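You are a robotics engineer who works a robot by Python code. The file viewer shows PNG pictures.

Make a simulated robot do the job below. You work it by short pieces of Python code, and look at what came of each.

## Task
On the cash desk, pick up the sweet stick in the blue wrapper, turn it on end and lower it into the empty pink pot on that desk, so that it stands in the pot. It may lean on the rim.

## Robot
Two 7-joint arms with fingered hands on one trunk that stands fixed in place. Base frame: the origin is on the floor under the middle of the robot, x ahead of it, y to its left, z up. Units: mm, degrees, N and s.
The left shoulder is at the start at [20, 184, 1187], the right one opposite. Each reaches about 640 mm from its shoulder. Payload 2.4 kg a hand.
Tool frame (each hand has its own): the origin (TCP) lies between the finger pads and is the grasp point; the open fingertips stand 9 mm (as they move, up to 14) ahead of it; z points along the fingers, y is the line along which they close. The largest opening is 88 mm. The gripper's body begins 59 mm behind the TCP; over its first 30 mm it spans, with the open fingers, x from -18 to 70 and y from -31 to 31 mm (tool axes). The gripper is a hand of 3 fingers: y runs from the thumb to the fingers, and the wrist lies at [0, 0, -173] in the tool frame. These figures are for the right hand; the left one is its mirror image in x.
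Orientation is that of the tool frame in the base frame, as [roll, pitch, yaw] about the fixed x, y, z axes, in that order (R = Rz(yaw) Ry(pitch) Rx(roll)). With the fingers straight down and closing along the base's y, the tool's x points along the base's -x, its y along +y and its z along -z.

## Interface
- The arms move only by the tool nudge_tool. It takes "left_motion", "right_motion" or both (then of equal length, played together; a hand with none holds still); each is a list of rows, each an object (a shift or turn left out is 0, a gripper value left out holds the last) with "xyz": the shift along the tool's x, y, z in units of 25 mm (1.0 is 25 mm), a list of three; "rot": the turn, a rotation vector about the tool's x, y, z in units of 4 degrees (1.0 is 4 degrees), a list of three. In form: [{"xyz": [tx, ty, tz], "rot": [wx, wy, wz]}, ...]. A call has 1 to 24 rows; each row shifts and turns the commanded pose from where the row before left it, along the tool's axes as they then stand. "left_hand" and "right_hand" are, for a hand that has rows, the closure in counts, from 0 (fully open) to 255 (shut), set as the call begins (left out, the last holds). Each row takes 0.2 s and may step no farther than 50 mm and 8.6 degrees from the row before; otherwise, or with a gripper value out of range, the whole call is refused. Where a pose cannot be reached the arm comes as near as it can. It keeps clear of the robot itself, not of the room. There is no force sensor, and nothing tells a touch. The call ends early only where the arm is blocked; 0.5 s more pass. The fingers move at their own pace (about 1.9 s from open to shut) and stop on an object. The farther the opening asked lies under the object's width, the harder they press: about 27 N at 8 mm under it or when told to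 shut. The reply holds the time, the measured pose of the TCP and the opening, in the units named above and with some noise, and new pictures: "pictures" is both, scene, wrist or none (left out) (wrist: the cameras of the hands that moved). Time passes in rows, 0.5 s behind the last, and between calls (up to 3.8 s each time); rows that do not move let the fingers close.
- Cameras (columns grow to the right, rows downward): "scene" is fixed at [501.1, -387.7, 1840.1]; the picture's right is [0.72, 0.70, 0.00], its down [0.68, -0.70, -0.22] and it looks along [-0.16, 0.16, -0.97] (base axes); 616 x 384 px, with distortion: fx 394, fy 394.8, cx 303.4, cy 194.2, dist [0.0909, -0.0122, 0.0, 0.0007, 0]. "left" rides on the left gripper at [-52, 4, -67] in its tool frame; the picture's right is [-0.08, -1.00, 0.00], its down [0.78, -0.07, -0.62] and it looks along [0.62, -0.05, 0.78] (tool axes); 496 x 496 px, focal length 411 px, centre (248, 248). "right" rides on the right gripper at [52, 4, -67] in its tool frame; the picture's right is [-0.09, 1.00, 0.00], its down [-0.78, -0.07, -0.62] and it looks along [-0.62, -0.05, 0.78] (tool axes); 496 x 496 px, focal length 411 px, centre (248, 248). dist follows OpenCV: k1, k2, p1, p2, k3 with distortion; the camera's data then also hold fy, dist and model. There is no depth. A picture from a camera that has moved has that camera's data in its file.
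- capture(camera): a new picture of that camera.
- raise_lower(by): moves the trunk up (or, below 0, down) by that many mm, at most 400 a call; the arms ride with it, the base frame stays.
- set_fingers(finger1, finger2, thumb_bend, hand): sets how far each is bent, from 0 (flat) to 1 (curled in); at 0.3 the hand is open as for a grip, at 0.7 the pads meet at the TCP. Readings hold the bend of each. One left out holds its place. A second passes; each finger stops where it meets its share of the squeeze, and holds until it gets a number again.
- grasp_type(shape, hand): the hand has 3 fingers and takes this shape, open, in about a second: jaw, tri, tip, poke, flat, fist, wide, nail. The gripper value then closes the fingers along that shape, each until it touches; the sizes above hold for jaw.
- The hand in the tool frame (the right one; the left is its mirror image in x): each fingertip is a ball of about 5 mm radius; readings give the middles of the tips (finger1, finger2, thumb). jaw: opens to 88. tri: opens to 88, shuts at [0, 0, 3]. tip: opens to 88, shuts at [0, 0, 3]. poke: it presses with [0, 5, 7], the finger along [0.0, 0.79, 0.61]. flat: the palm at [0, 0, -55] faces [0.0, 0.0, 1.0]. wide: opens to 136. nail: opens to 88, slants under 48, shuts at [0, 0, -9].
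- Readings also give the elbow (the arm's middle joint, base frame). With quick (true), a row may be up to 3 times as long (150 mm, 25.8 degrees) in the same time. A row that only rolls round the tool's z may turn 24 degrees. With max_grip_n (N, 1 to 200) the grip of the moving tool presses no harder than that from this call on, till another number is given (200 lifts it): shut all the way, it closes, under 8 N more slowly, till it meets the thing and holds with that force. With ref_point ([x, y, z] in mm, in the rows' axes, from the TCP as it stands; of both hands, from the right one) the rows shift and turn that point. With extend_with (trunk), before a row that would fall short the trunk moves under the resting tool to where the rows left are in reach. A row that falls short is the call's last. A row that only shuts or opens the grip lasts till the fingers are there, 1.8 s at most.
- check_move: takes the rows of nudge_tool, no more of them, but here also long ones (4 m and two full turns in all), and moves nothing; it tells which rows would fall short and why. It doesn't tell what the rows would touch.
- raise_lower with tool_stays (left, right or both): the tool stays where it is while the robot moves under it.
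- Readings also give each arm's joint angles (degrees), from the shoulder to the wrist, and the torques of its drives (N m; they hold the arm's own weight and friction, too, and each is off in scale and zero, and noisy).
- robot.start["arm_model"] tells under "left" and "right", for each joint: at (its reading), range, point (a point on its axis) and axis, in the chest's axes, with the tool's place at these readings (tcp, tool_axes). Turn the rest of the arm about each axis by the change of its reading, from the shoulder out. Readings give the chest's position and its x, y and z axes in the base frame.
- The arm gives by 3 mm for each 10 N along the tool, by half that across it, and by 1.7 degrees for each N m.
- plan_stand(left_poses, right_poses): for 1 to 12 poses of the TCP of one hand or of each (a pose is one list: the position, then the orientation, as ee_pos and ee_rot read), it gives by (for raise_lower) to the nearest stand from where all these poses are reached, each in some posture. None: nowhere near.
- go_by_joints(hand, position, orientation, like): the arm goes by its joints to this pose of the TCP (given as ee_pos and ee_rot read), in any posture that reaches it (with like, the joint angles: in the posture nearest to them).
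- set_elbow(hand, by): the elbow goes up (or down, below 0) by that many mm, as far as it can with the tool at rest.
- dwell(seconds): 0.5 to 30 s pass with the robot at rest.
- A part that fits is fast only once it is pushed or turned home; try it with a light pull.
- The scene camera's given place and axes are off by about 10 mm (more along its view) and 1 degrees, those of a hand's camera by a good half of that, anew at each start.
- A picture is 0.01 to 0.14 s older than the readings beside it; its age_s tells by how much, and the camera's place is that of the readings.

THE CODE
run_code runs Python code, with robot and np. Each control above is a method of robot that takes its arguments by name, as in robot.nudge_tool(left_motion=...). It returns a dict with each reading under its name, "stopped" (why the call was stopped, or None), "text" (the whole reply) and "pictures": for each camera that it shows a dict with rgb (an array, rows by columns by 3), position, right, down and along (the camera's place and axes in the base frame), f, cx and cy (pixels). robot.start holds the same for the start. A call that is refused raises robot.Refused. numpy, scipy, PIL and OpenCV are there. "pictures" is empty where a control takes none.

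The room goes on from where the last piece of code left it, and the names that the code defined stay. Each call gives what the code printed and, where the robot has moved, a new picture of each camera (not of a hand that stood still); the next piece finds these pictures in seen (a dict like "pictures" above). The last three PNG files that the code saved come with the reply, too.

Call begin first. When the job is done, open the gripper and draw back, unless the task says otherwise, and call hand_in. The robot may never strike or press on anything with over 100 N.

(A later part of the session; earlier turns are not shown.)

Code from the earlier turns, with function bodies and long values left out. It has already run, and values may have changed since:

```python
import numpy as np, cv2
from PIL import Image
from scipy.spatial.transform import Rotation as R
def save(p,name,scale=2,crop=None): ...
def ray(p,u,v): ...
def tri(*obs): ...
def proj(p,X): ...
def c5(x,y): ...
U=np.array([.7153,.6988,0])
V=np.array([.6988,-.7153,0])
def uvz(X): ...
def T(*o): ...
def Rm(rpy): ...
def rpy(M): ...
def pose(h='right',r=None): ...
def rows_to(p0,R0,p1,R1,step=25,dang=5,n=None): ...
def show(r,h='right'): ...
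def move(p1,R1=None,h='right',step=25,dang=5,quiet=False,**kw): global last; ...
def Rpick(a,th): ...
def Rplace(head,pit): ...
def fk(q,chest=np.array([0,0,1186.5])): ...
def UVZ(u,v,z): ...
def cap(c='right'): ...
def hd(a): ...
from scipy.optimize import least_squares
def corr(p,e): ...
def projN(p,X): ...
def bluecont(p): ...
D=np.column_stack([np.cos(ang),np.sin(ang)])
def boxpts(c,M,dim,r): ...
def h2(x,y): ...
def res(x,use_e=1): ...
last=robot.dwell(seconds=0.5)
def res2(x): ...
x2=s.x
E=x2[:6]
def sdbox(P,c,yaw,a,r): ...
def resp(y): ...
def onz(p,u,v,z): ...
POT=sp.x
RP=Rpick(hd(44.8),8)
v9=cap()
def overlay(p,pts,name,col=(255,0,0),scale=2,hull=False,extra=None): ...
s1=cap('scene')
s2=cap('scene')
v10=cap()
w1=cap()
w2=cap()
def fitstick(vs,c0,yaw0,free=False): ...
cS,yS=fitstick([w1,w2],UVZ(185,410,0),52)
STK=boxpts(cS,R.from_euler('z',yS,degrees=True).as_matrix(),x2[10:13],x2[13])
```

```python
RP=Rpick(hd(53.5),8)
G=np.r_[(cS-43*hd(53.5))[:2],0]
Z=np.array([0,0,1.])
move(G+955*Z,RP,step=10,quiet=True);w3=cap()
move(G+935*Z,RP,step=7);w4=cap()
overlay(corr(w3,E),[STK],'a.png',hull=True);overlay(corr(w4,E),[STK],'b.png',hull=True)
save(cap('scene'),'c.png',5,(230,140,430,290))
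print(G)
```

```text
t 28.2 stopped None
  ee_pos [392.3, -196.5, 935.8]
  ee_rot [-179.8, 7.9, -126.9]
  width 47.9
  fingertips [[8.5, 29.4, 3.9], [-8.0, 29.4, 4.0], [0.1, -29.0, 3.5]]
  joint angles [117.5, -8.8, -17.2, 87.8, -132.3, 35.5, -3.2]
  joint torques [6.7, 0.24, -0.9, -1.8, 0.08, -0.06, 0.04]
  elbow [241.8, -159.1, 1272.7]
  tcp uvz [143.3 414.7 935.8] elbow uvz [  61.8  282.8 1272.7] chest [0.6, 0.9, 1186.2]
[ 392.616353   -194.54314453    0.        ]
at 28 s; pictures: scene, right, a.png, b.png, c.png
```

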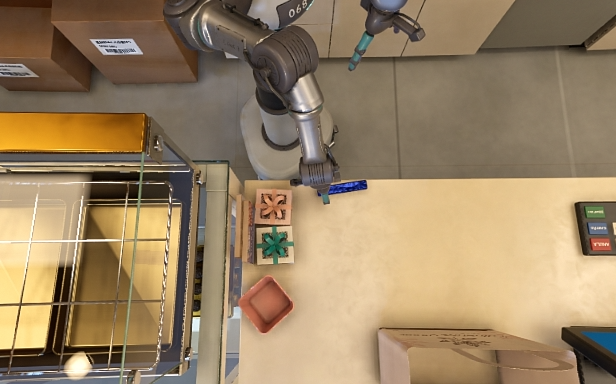

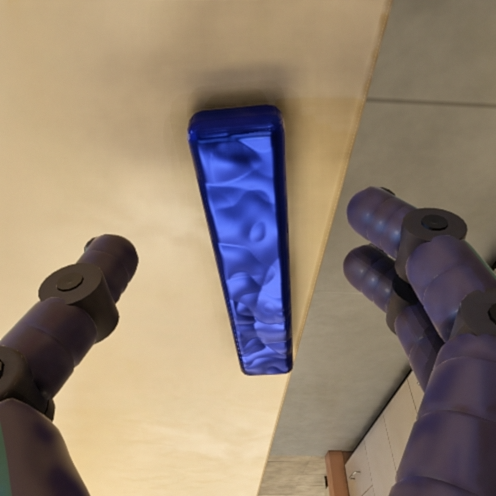

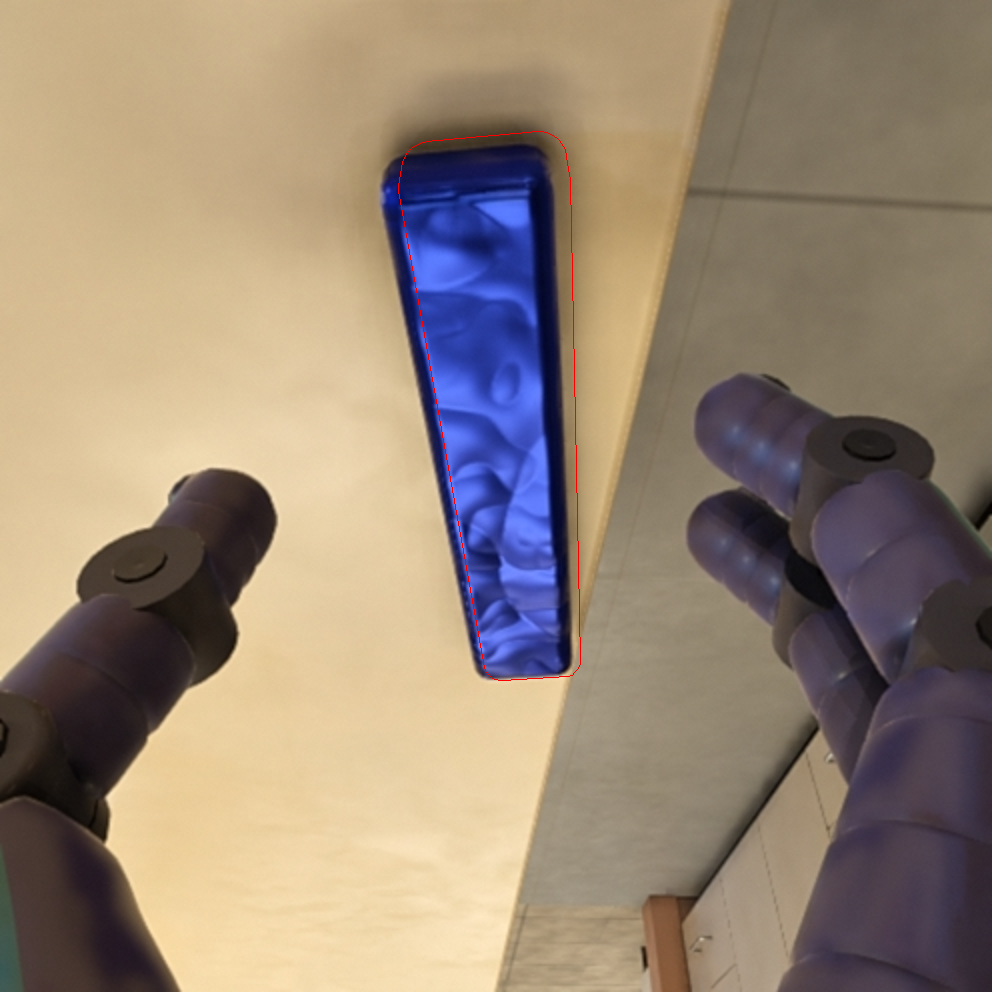

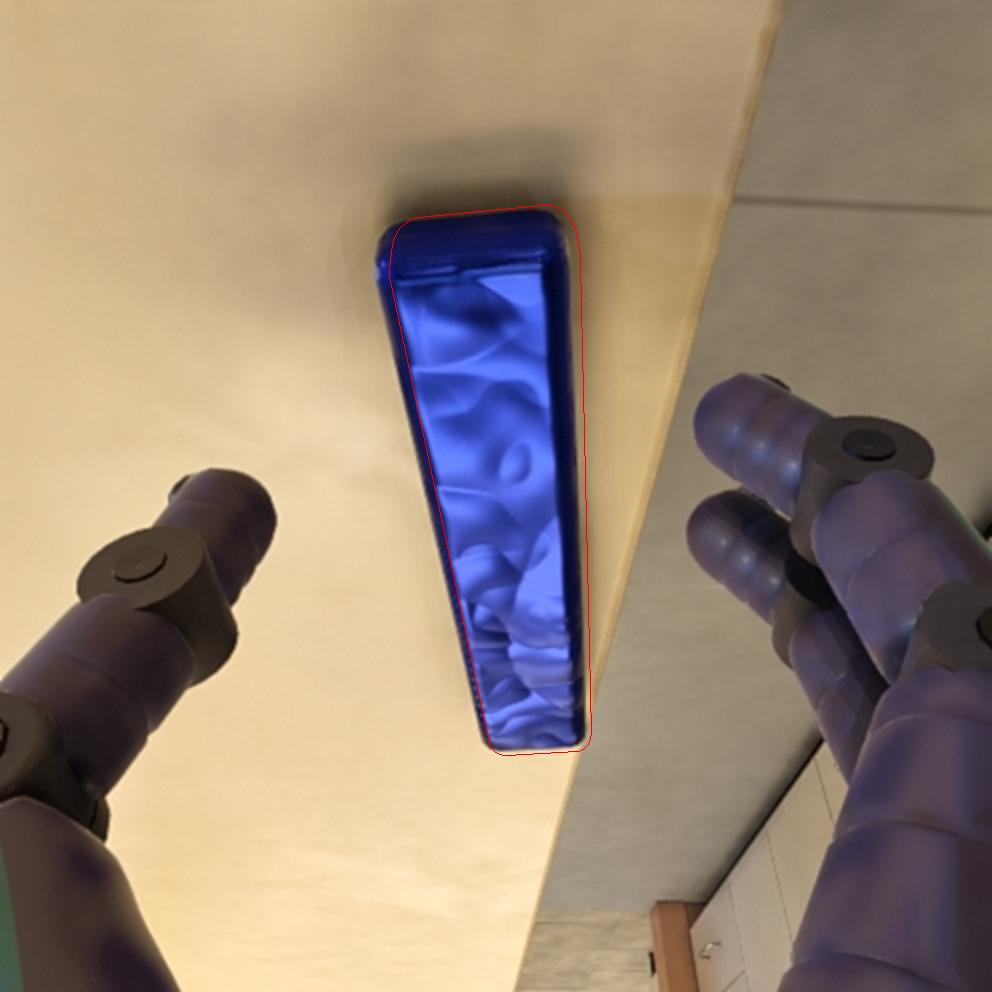

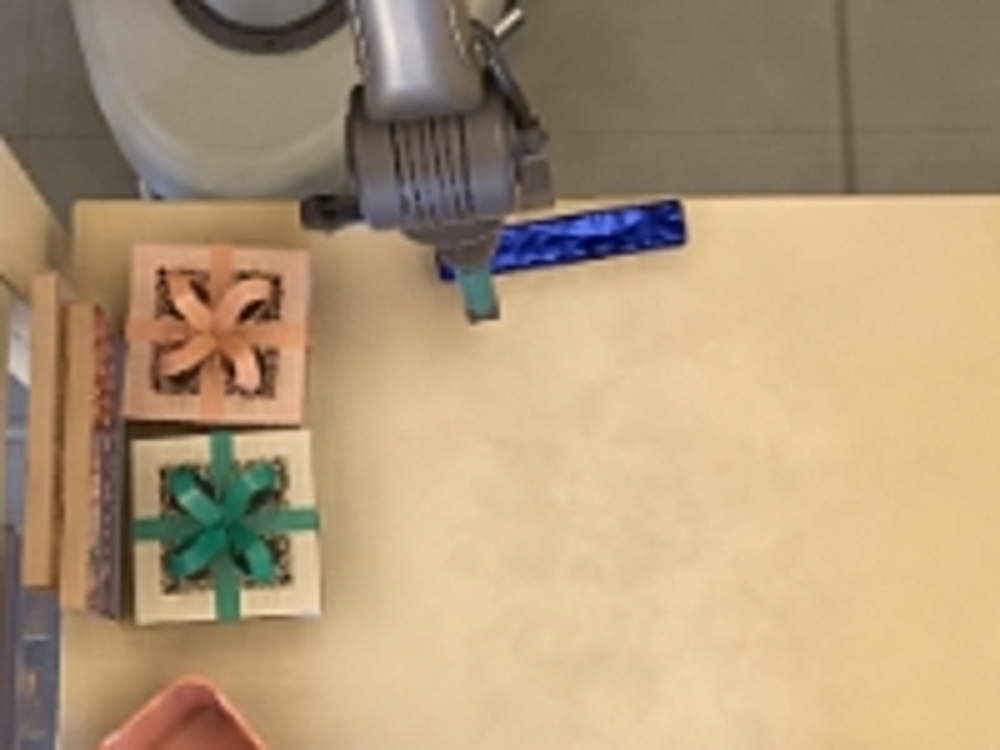

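```python
def rel(d,n=1,h='right',**kw):
    global last
    p0,R0=pose(h)
    last=robot.nudge_tool(**{h+'_motion':rows_to(p0,R0,p0+np.array(d,float),R0,n=n)},**kw)
    if last['stopped']: print(last['text'])
    return last
rel(1.0*hd(53.5)-14*Z,3);show(last);w5=cap()
rel(-9.5*Z,3);show(last);w6=cap()
overlay(corr(w5,E),[STK],'a.png',hull=True);overlay(corr(w6,E),[STK],'b.png',hull=True)
```

```text
t 29.1 stopped None
  ee_pos [394.0, -193.4, 923.1]
  ee_rot [-179.8, 8.0, -126.8]
  width 47.9
  fingertips [[8.5, 29.4, 3.9], [-8.0, 29.4, 4.0], [0.1, -29.0, 3.5]]
  joint angles [114.8, -8.5, -16.7, 86.3, -131.6, 34.2, -3.7]
  joint torques [6.73, 0.51, -0.97, -1.78, 0.12, -0.05, 0.01]
  elbow [248.1, -157.4, 1263.0]
  tcp uvz [146.7 413.7 923.1] elbow uvz [  67.5  286.  1263. ] chest [0.6, 1.0, 1186.2]
t 30.0 stopped None
  ee_pos [395.1, -193.9, 913.3]
  ee_rot [-179.9, 8.0, -126.8]
  width 47.9
  fingertips [[8.5, 29.4, 3.9], [-8.0, 29.4, 4.0], [0.1, -29.0, 3.5]]
  joint angles [112.9, -8.2, -16.6, 85.0, -131.2, 33.5, -3.9]
  joint torques [6.73, 0.48, -0.91, -1.93, 0.08, -0.04, 0.05]
  elbow [247.9, -159.0, 1255.5]
  tcp uvz [147.1 414.8 913.3] elbow uvz [  66.2  287.  1255.5] chest [0.6, 1.0, 1186.2]
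at 30 s; pictures: scene, right, a.png, b.png
```

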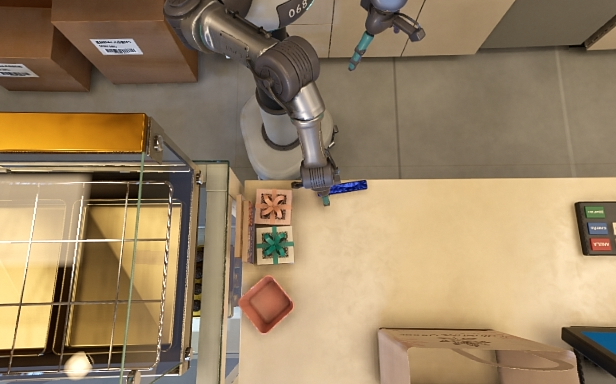

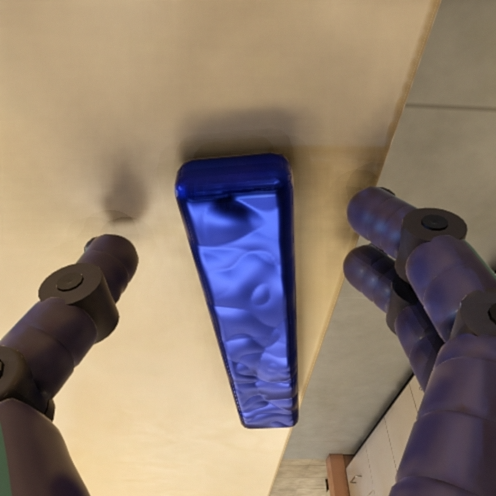

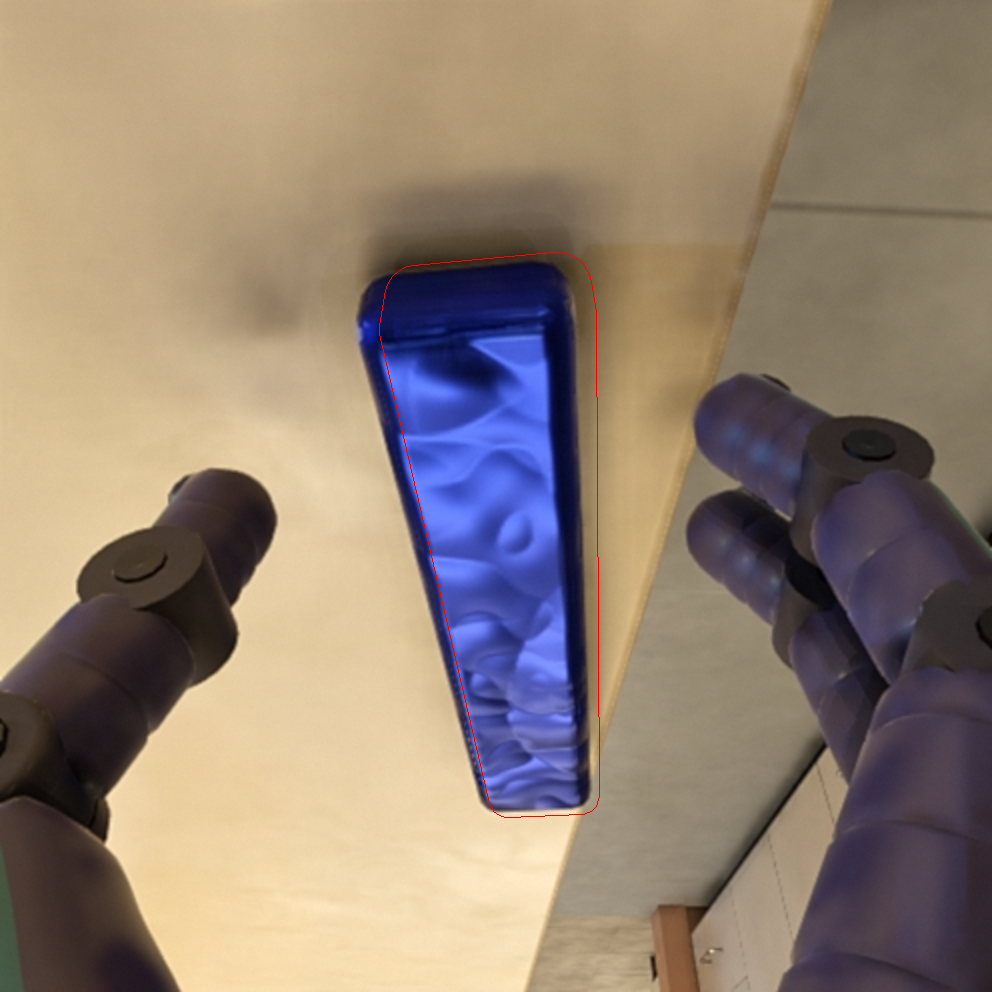

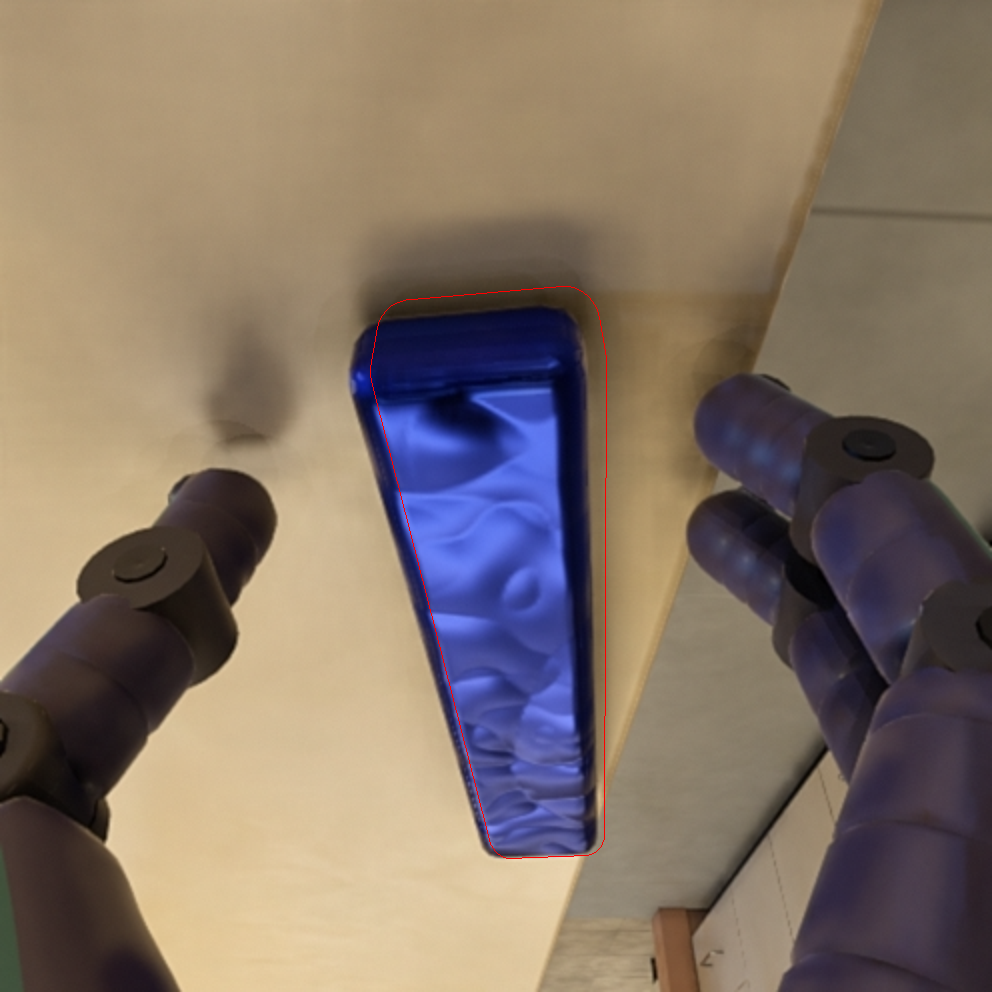

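```python
rel(-2.7*Z-1.0*hd(53.5),2);show(last);w7=cap()
last=robot.nudge_tool(right_motion=[{}]*6,right_hand=160,max_grip_n=10);show(last);w8=cap()
save(w7,'a.png');save(w8,'b.png')
```

```text
t 30.7 stopped None
  ee_pos [393.9, -193.9, 911.5]
  ee_rot [-179.9, 8.0, -126.8]
  width 47.9
  fingertips [[8.5, 29.4, 3.9], [-8.0, 29.4, 4.0], [0.1, -29.0, 3.5]]
  joint angles [112.5, -8.0, -16.4, 85.0, -131.0, 33.1, -4.2]
  joint torques [5.59, 0.56, -0.98, -1.86, 0.03, 0.03, -0.01]
  elbow [247.9, -157.5, 1254.3]
  tcp uvz [146.3 414.  911.5] elbow uvz [  67.3  285.9 1254.3] chest [0.4, 1.0, 1186.2]
t 33.0 stopped None
  ee_pos [394.0, -194.1, 911.4]
  ee_rot [-179.9, 8.0, -126.8]
  width 32.1
  fingertips [[7.9, 20.6, 3.2], [-8.2, 22.5, 3.5], [0.0, -22.3, 2.7]]
  joint angles [112.5, -8.0, -16.5, 84.9, -131.1, 33.1, -4.2]
  joint torques [5.97, -0.38, -0.48, -1.29, 0.01, 0.2, 0.08]
  elbow [247.9, -157.5, 1254.3]
  tcp uvz [146.2 414.2 911.4] elbow uvz [  67.3  285.9 1254.3] chest [0.5, 1.0, 1186.2]
at 33 s; pictures: scene, right, a.png, b.png
```

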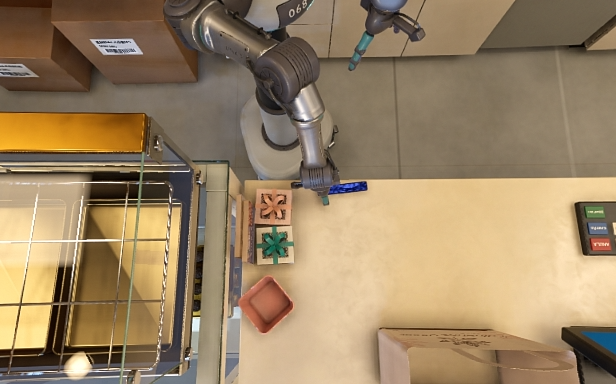

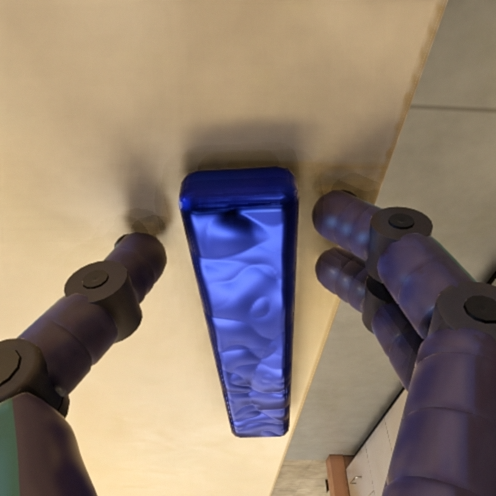

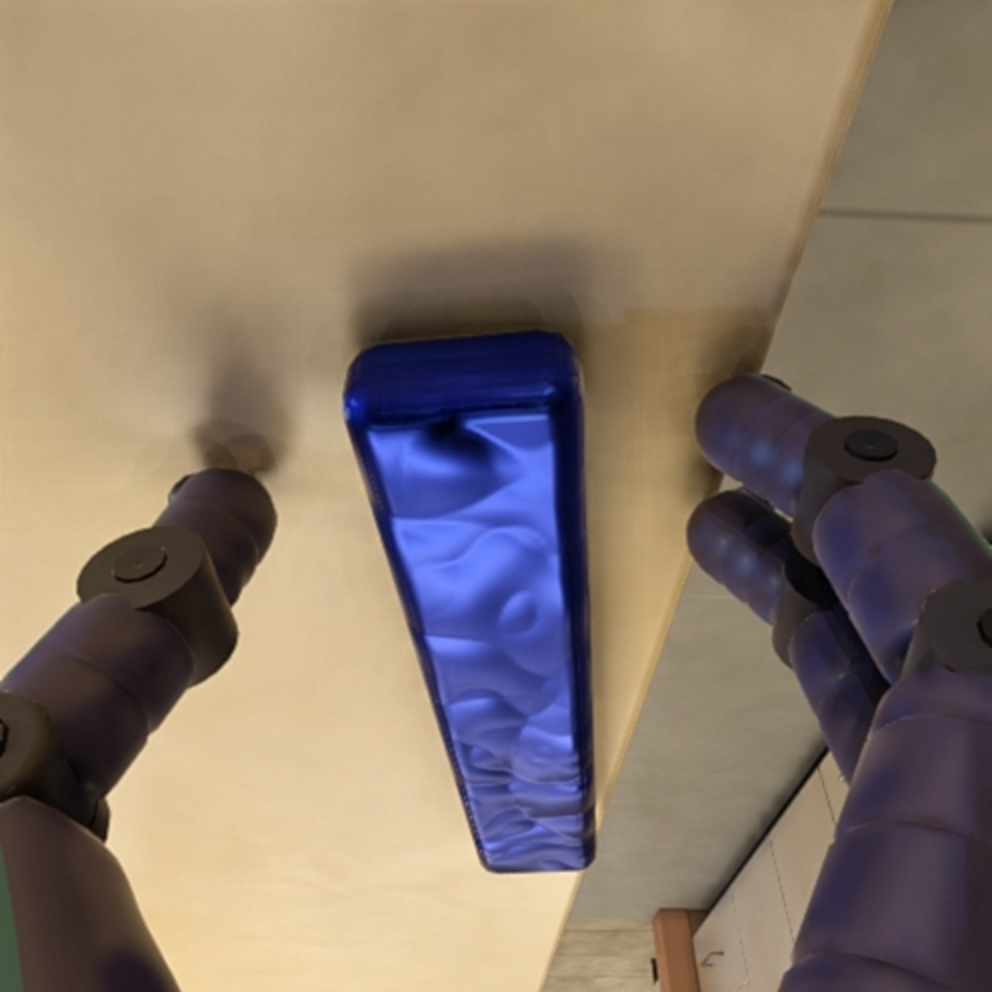

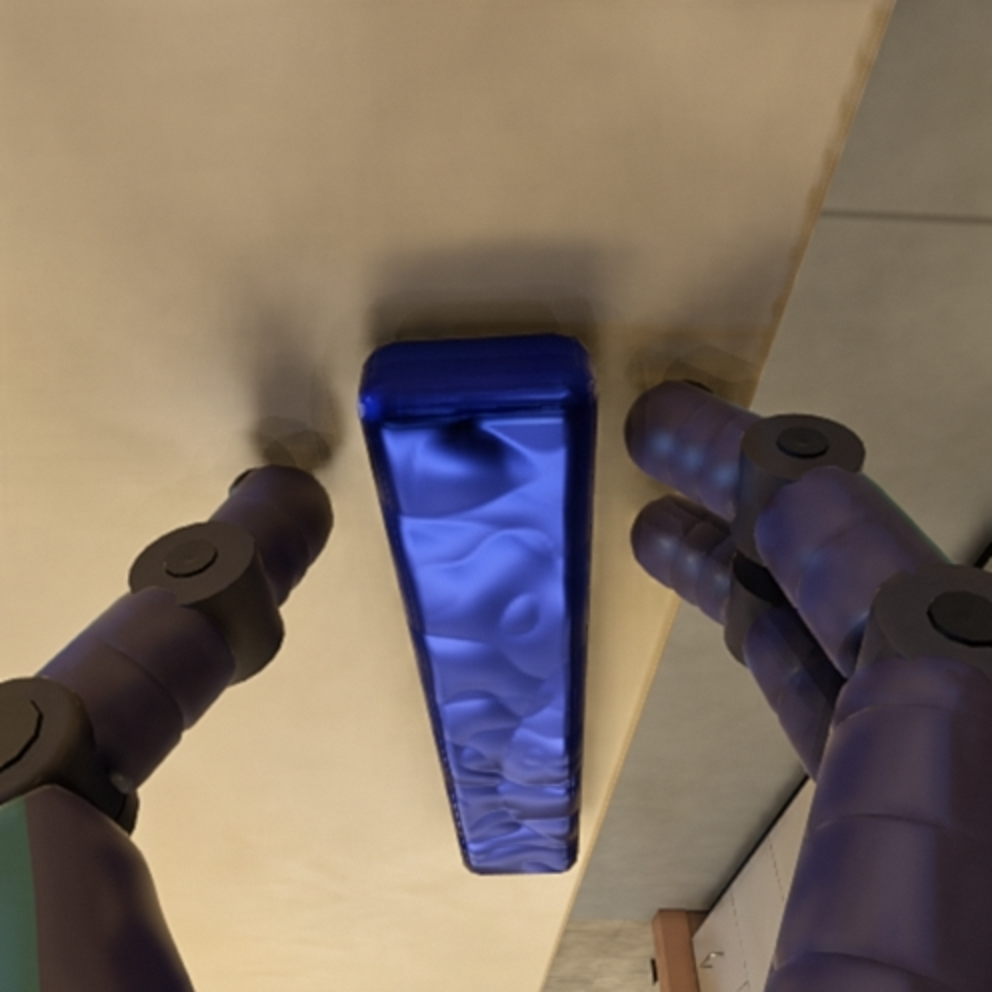

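```python
rel(0.5*Z,1)
last=robot.nudge_tool(right_motion=[{}]*6,right_hand=255,max_grip_n=10);show(last);w9=cap()
save(w9,'a.png')
```

```text
t 35.2 stopped None
  ee_pos [394.3, -194.1, 911.3]
  ee_rot [-179.9, 8.0, -126.8]
  width 18.2
  fingertips [[7.5, 16.0, 2.7], [-7.9, 14.6, 3.7], [-0.4, -13.6, 2.6]]
  joint angles [112.5, -8.0, -16.5, 84.9, -131.0, 33.1, -4.2]
  joint torques [6.57, 0.39, -0.87, -1.91, 0.07, -0.05, 0.04]
  elbow [247.6, -159.3, 1255.0]
  tcp uvz [146.4 414.4 911.3] elbow uvz [  65.8  287.  1255. ] chest [0.5, 1.0, 1186.2]
at 35 s; pictures: scene, right, a.png
```

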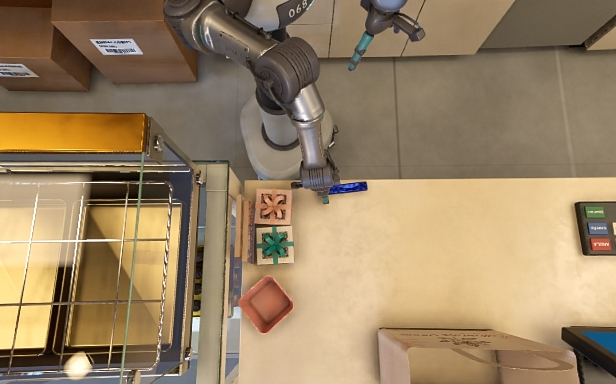

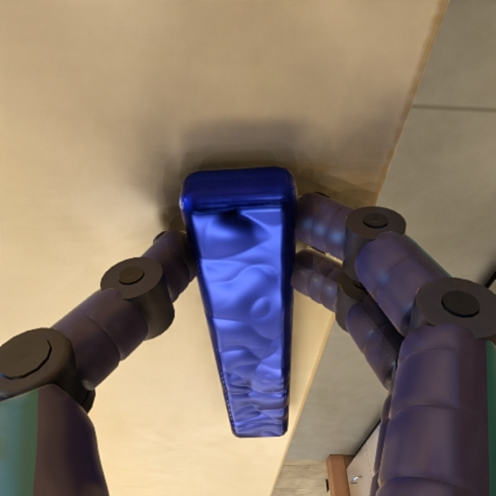

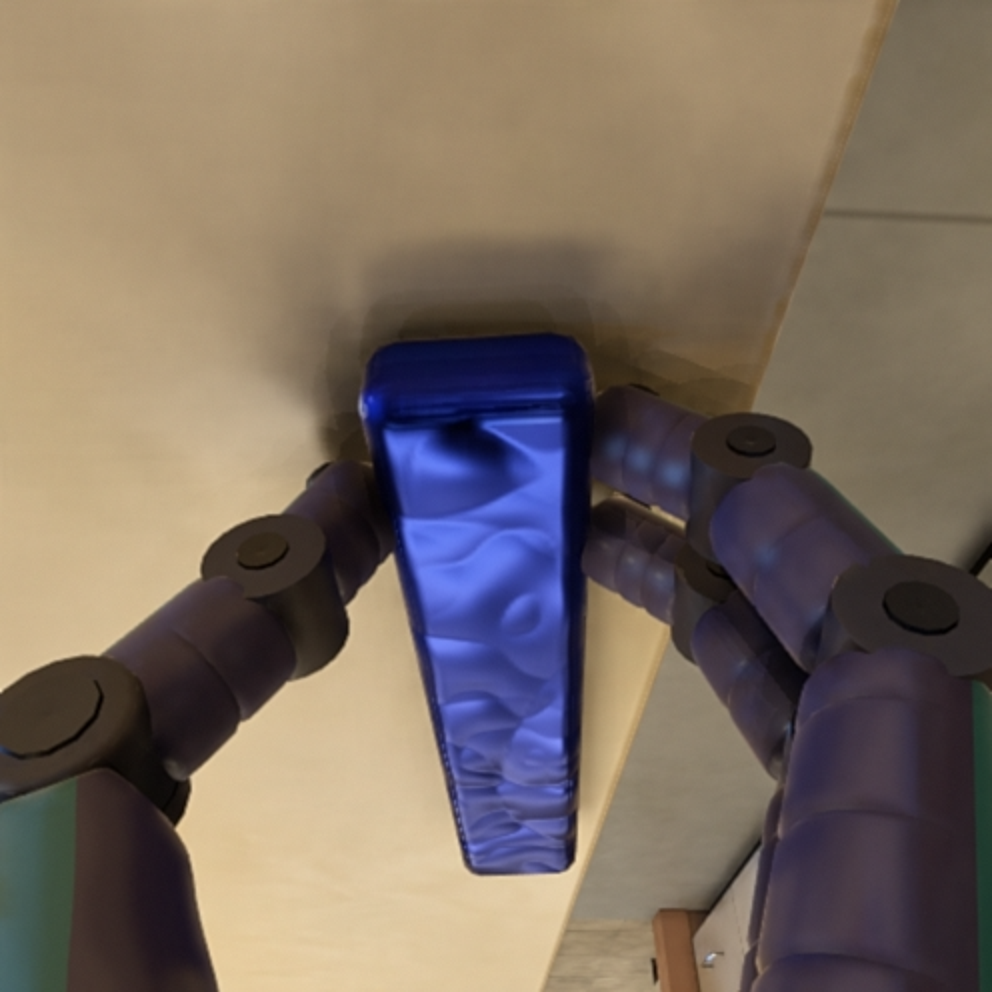

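```python
rel(12*Z+3*V,3);show(last);w10=cap()
save(w10,'a.png')
```

```text
t 36.1 stopped None
  ee_pos [395.0, -197.4, 922.5]
  ee_rot [-179.9, 8.0, -126.9]
  width 18.2
  fingertips [[7.5, 16.0, 2.7], [-7.9, 14.6, 3.7], [-0.4, -13.6, 2.6]]
  joint angles [114.3, -8.3, -17.4, 85.4, -131.5, 34.9, -3.8]
  joint torques [6.82, -0.17, -1.07, -1.9, 0.07, 0.03, 0.06]
  elbow [248.4, -156.1, 1261.3]
  tcp uvz [144.6 417.2 922.5] elbow uvz [  68.6  285.2 1261.3] chest [0.6, 1.1, 1186.2]
at 36 s; pictures: scene, right, a.png
```

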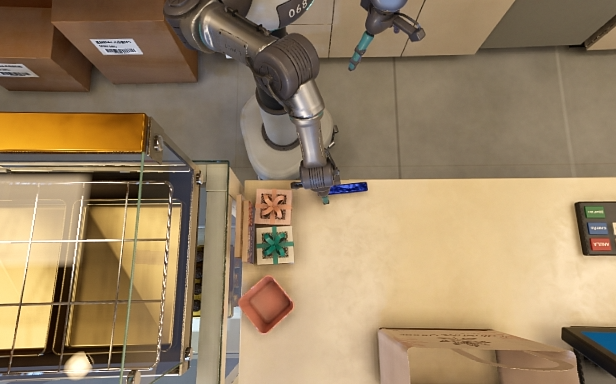

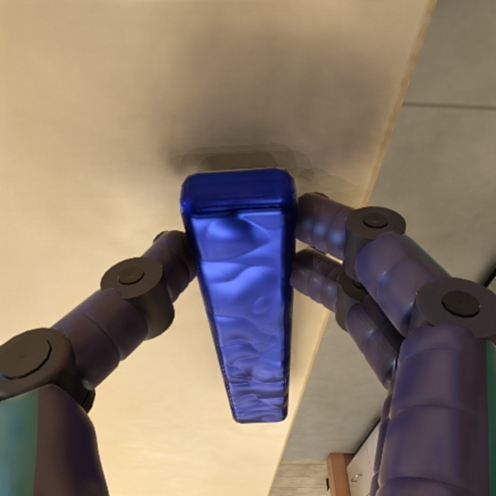

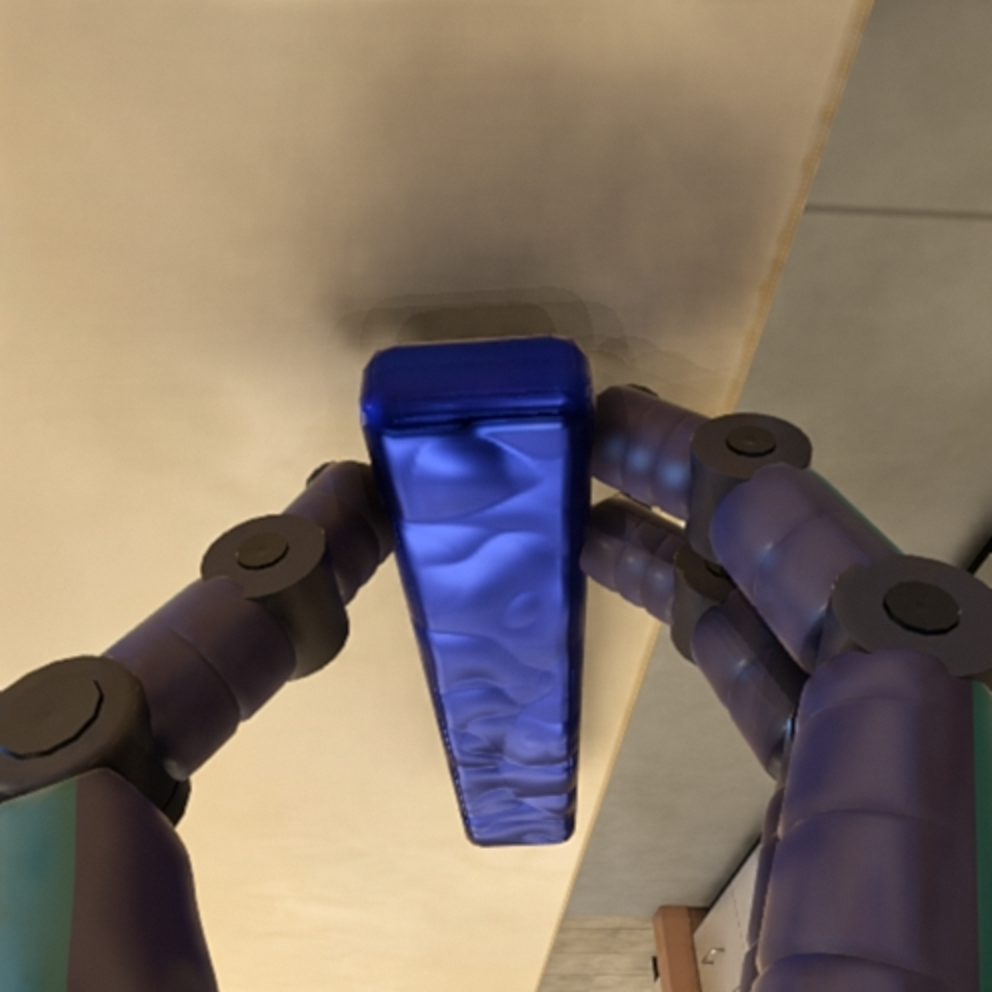

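```python
rel(10*Z+10*V+10*U,3,right_hand=255,max_grip_n=16);w11=cap()
rel(20*Z+50*V+35*U,6);show(last);w12=cap()
save(w11,'a.png');save(w12,'b.png')
```

```text
t 38.6 stopped None
  ee_pos [470.5, -208.0, 953.2]
  ee_rot [-179.8, 7.8, -126.9]
  width 17.5
  fingertips [[9.1, 15.5, 2.2], [-7.9, 14.6, 3.7], [-0.4, -13.6, 2.6]]
  joint angles [102.1, -5.5, -28.3, 47.9, -137.7, 58.3, 13.2]
  joint torques [8.06, -0.1, -1.0, -2.18, 0.1, -0.11, 0.01]
  elbow [259.9, -174.9, 1215.2]
  tcp uvz [191.2 477.6 953.2] elbow uvz [  63.7  306.7 1215.2] chest [0.6, 1.0, 1186.2]
at 39 s; pictures: scene, right, a.png, b.png
```

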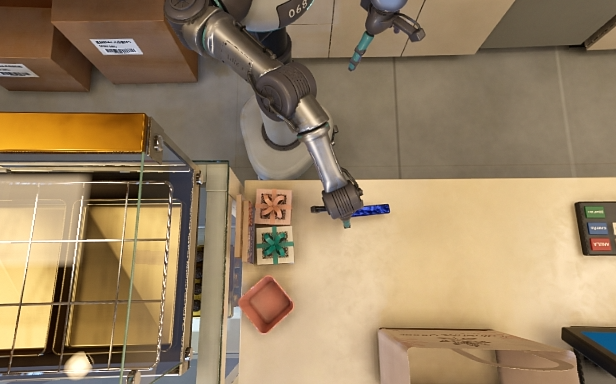

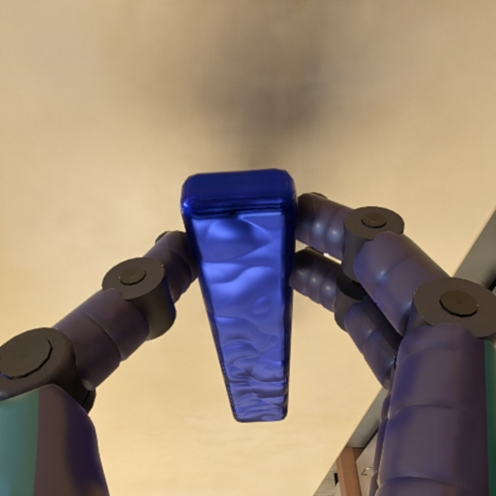

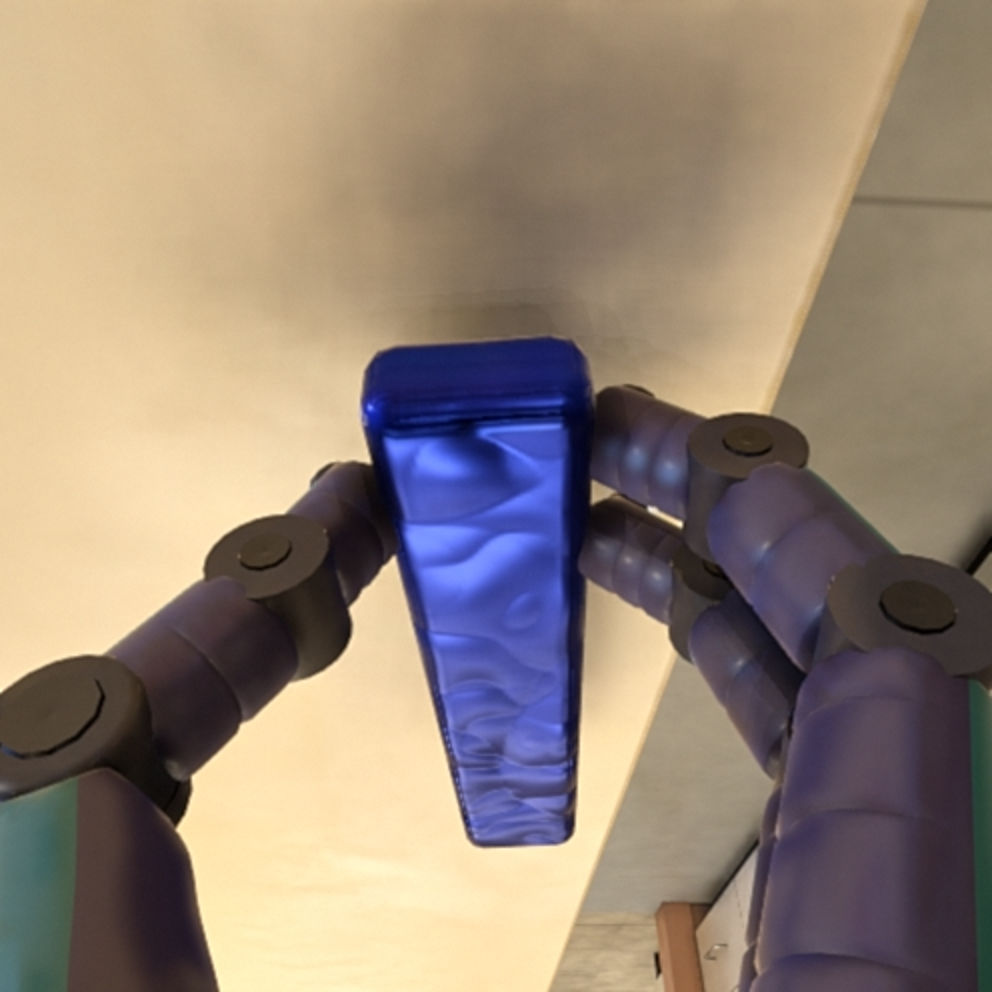

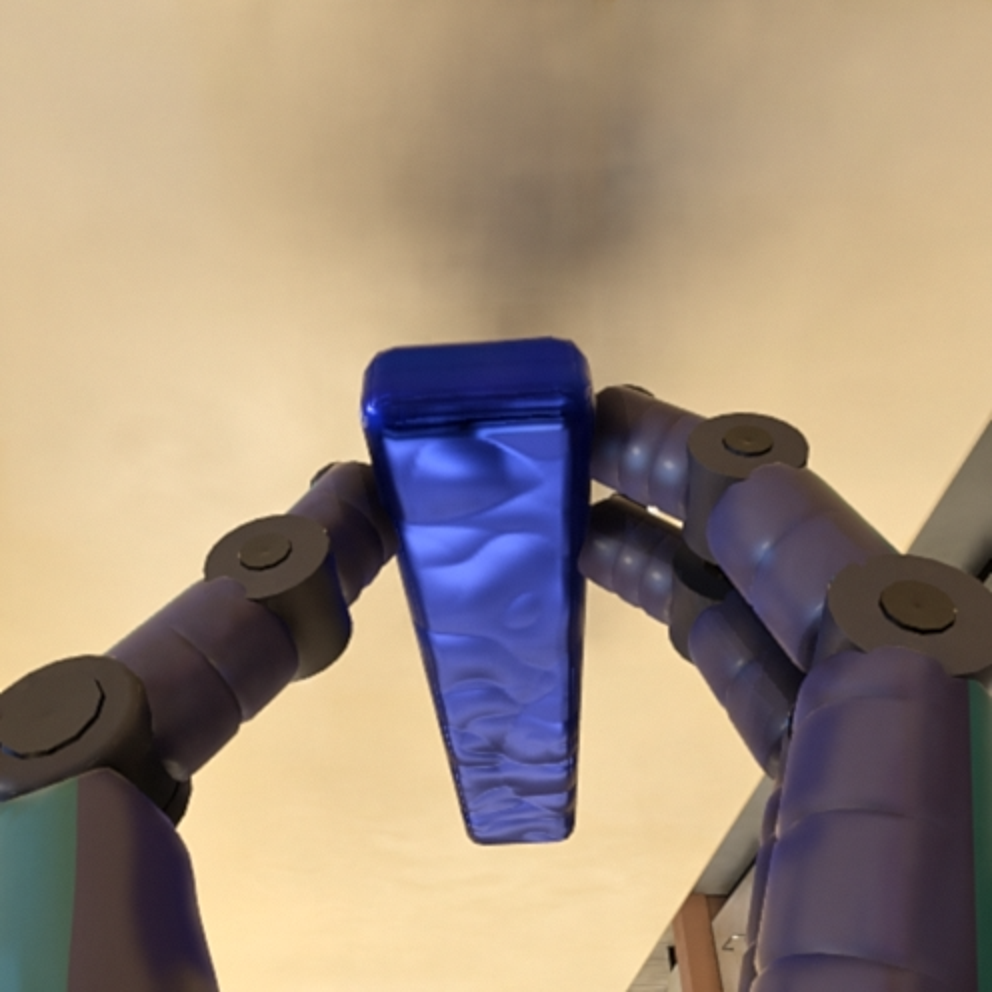

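```python
move(UVZ(170,490,1060),Rpick(hd(45),12),step=15);
p0,R0=pose()
P1=UVZ(140,590,1110);R1=Rplace(-35,22)
rows=rows_to(p0,R0,P1,R1,dang=6);print(len(rows))
print(robot.check_move(right_motion=rows)['text'])
# rough joint-space preview (min-norm IK)
def ik_path(q,poses,chest):
    q=np.array(q,float);out=[]
    for p,M in poses:
        for it in range(20):
            pp,MM,_=fk(q,chest);e=np.r_[(p-pp),200*R.from_matrix(M@MM.T).as_rotvec()]
            if np.linalg.norm(e)<.1:break
            J=np.zeros((6,7))
            for j in range(7):
                dq=np.zeros(7);dq[j]=.1;p2,M2,_=fk(q+dq,chest);J[:,j]=np.r_[p2-pp,200*R.from_matrix(M2@MM.T).as_rotvec()]/.1
            q=q+J.T@np.linalg.solve(J@J.T+.01*np.eye(6),e)
        pts=fk(q,chest)[2];out.append((q.round(0),uvz(pts[3]),uvz(pts[5]),round(np.linalg.norm(e),1)))
    return out
def interp(p0,R0,p1,R1,n):
    rv=R.from_matrix(R0.T@R1).as_rotvec()
    return [(p0+(p1-p0)*t,R0@R.from_rotvec(rv*t).as_matrix()) for t in np.linspace(0,1,n+1)[1:]]
PC=np.r_[POT[:2],0];H=-49.3
ps=interp(p0,R0,P1,R1,8)+interp(P1,R1,PC+1120*Z+10*hd(H),Rplace(H,22),3)+interp(PC+1120*Z+10*hd(H),Rplace(H,22),PC+1008*Z+48*hd(H),Rplace(H,26),3)
for o in ik_path(last['right_joint angles'],ps,np.array(last['chest position'])):print(*o)
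```

```text
t 40.7 stopped None
  ee_pos [464.4, -233.3, 1059.8]
  ee_rot [-180.0, 12.3, -134.7]
  width 17.5
  fingertips [[9.1, 15.5, 2.2], [-7.9, 14.6, 3.7], [-0.4, -13.6, 2.6]]
  joint angles [120.6, -3.6, -29.5, 58.7, -138.3, 65.0, 15.1]
  joint torques [6.78, 0.26, -1.61, -3.14, 0.03, 0.03, 0.13]
  elbow [237.7, -182.3, 1288.2]
  tcp uvz [ 169.2  491.4 1059.8] elbow uvz [  42.6  296.5 1288.2] chest [0.1, 0.6, 1185.0]
21
every row is in reach
right fingertips at the last pose, as now bent (base frame): [[508.0, -340.0, 1115.0], [503.0, -337.0, 1100.0], [522.0, -314.0, 1108.0]]
[ 120.   -7.  -32.   56. -144.   64.    9.] [  52.2  288.3 1284. ] [ 148.1  483.2 1237. ] 0.1
[ 120.  -10.  -35.   57. -149.   59.    2.] [  61.2  277.2 1283.9] [ 159.6  471.5 1239.5] 0.1
[ 120.  -14.  -37.   61. -154.   52.   -6.] [  69.7  264.1 1285. ] [ 166.   458.6 1236.7] 0.1
[ 121.  -18.  -38.   66. -158.   42.  -13.] [  77.1  250.7 1286.2] [ 166.5  446.1 1229.3] 0.0
[ 121.  -21.  -39.   73. -162.   30.  -21.] [  82.9  239.1 1286.4] [ 160.9  435.8 1218. ] 0.0
[ 121.  -23.  -40.   79. -166.   16.  -28.] [  87.   231.7 1285. ] [ 149.2  429.2 1204.2] 0.0
[ 120.  -24.  -41.   85. -171.    2.  -34.] [  89.6  229.8 1281.2] [ 132.   427.7 1189.3] 0.1
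[ 118.  -24.  -44.   89. -176.  -13.  -39.] [  91.2  234.1 1273.6] [ 110.3  432.3 1174.7] 0.1
[ 117.  -16.  -46.   86. -177.  -12.  -40.] [  76.2  262.5 1274.2] [  82.   462.8 1178.1] 0.0
[ 115.   -8.  -48.   79. -178.   -9.  -41.] [  56.8  291.1 1271.2] [  53.9  494.5 1181.4] 0.0
[ 113.    0.  -50.   70. -179.   -5.  -41.] [  32.4  319.3 1263.2] [  25.7  527.2 1184.7] 0.1
[ 105.    4.  -51.   62. -177.   -3.  -40.] [  26.9  334.4 1232.1] [  24.8  541.4 1151.1] 0.0
[  97.    8.  -51.   50. -175.    0.  -38.] [  14.6  348.1 1196.4] [  23.9  555.7 1117.4] 0.0
[  85.   16.  -54.   30. -172.    9.  -34.] [ -14.3  361.4 1150.8] [  23.   570.  1083.8] 0.1
at 41 s; pictures: scene, right
```

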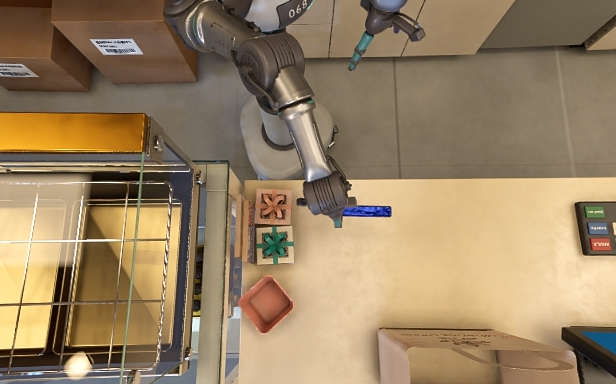

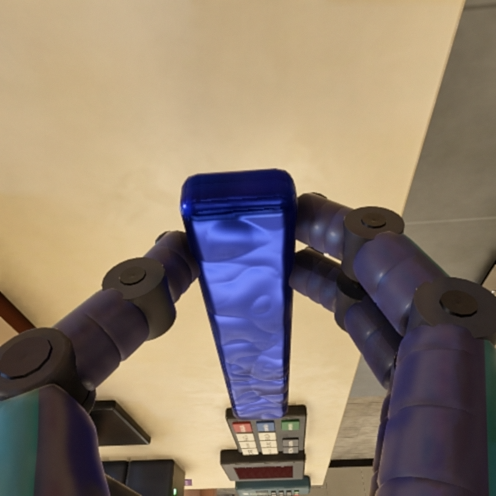

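```python
P1=UVZ(130,610,1120);R1=Rplace(-45,28)
p0,R0=pose()
print(robot.check_move(right_motion=rows_to(p0,R0,P1,R1,dang=6))['text'])
(pm,Rmid),_=interp(p0,R0,P1,R1,2)
move(pm,Rmid,dang=5)
a=cap()
move(P1,R1,dang=5)
save(a,'a.png');save(cap('scene'),'b.png',3,(150,0,500,384))
```

```text
every row is in reach
right fingertips at the last pose, as now bent (base frame): [[513.0, -360.0, 1125.0], [508.0, -356.0, 1111.0], [530.0, -337.0, 1118.0]]
t 43.5 stopped None
  ee_pos [491.6, -290.3, 1089.1]
  ee_rot [-163.0, -23.8, -96.8]
  width 17.6
  fingertips [[9.1, 15.5, 2.2], [-7.9, 14.6, 3.7], [-0.4, -13.6, 2.6]]
  joint angles [115.6, -14.2, -44.6, 54.1, -153.2, 54.9, -13.2]
  joint torques [7.04, 0.58, -1.94, -2.47, 0.0, -0.15, 0.03]
  elbow [243.5, -143.6, 1267.2]
  tcp uvz [ 148.8  551.2 1089.1] elbow uvz [  73.8  272.9 1267.2] chest [0.1, 0.6, 1185.1]
t 46.3 stopped None
  ee_pos [517.5, -344.5, 1120.4]
  ee_rot [179.6, -62.0, -44.7]
  width 17.6
  fingertips [[9.1, 15.5, 2.2], [-7.9, 14.6, 3.7], [-0.4, -13.6, 2.6]]
  joint angles [115.0, -21.3, -49.8, 76.7, -151.5, 7.8, -58.7]
  joint torques [7.37, 0.28, -2.95, -1.92, 0.0, -0.29, 0.04]
  elbow [236.5, -114.1, 1270.6]
  tcp uvz [ 129.4  608.  1120.4] elbow uvz [  89.4  246.9 1270.6] chest [0.4, -0.4, 1188.3]
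at 46 s; pictures: scene, right, a.png, b.png
```

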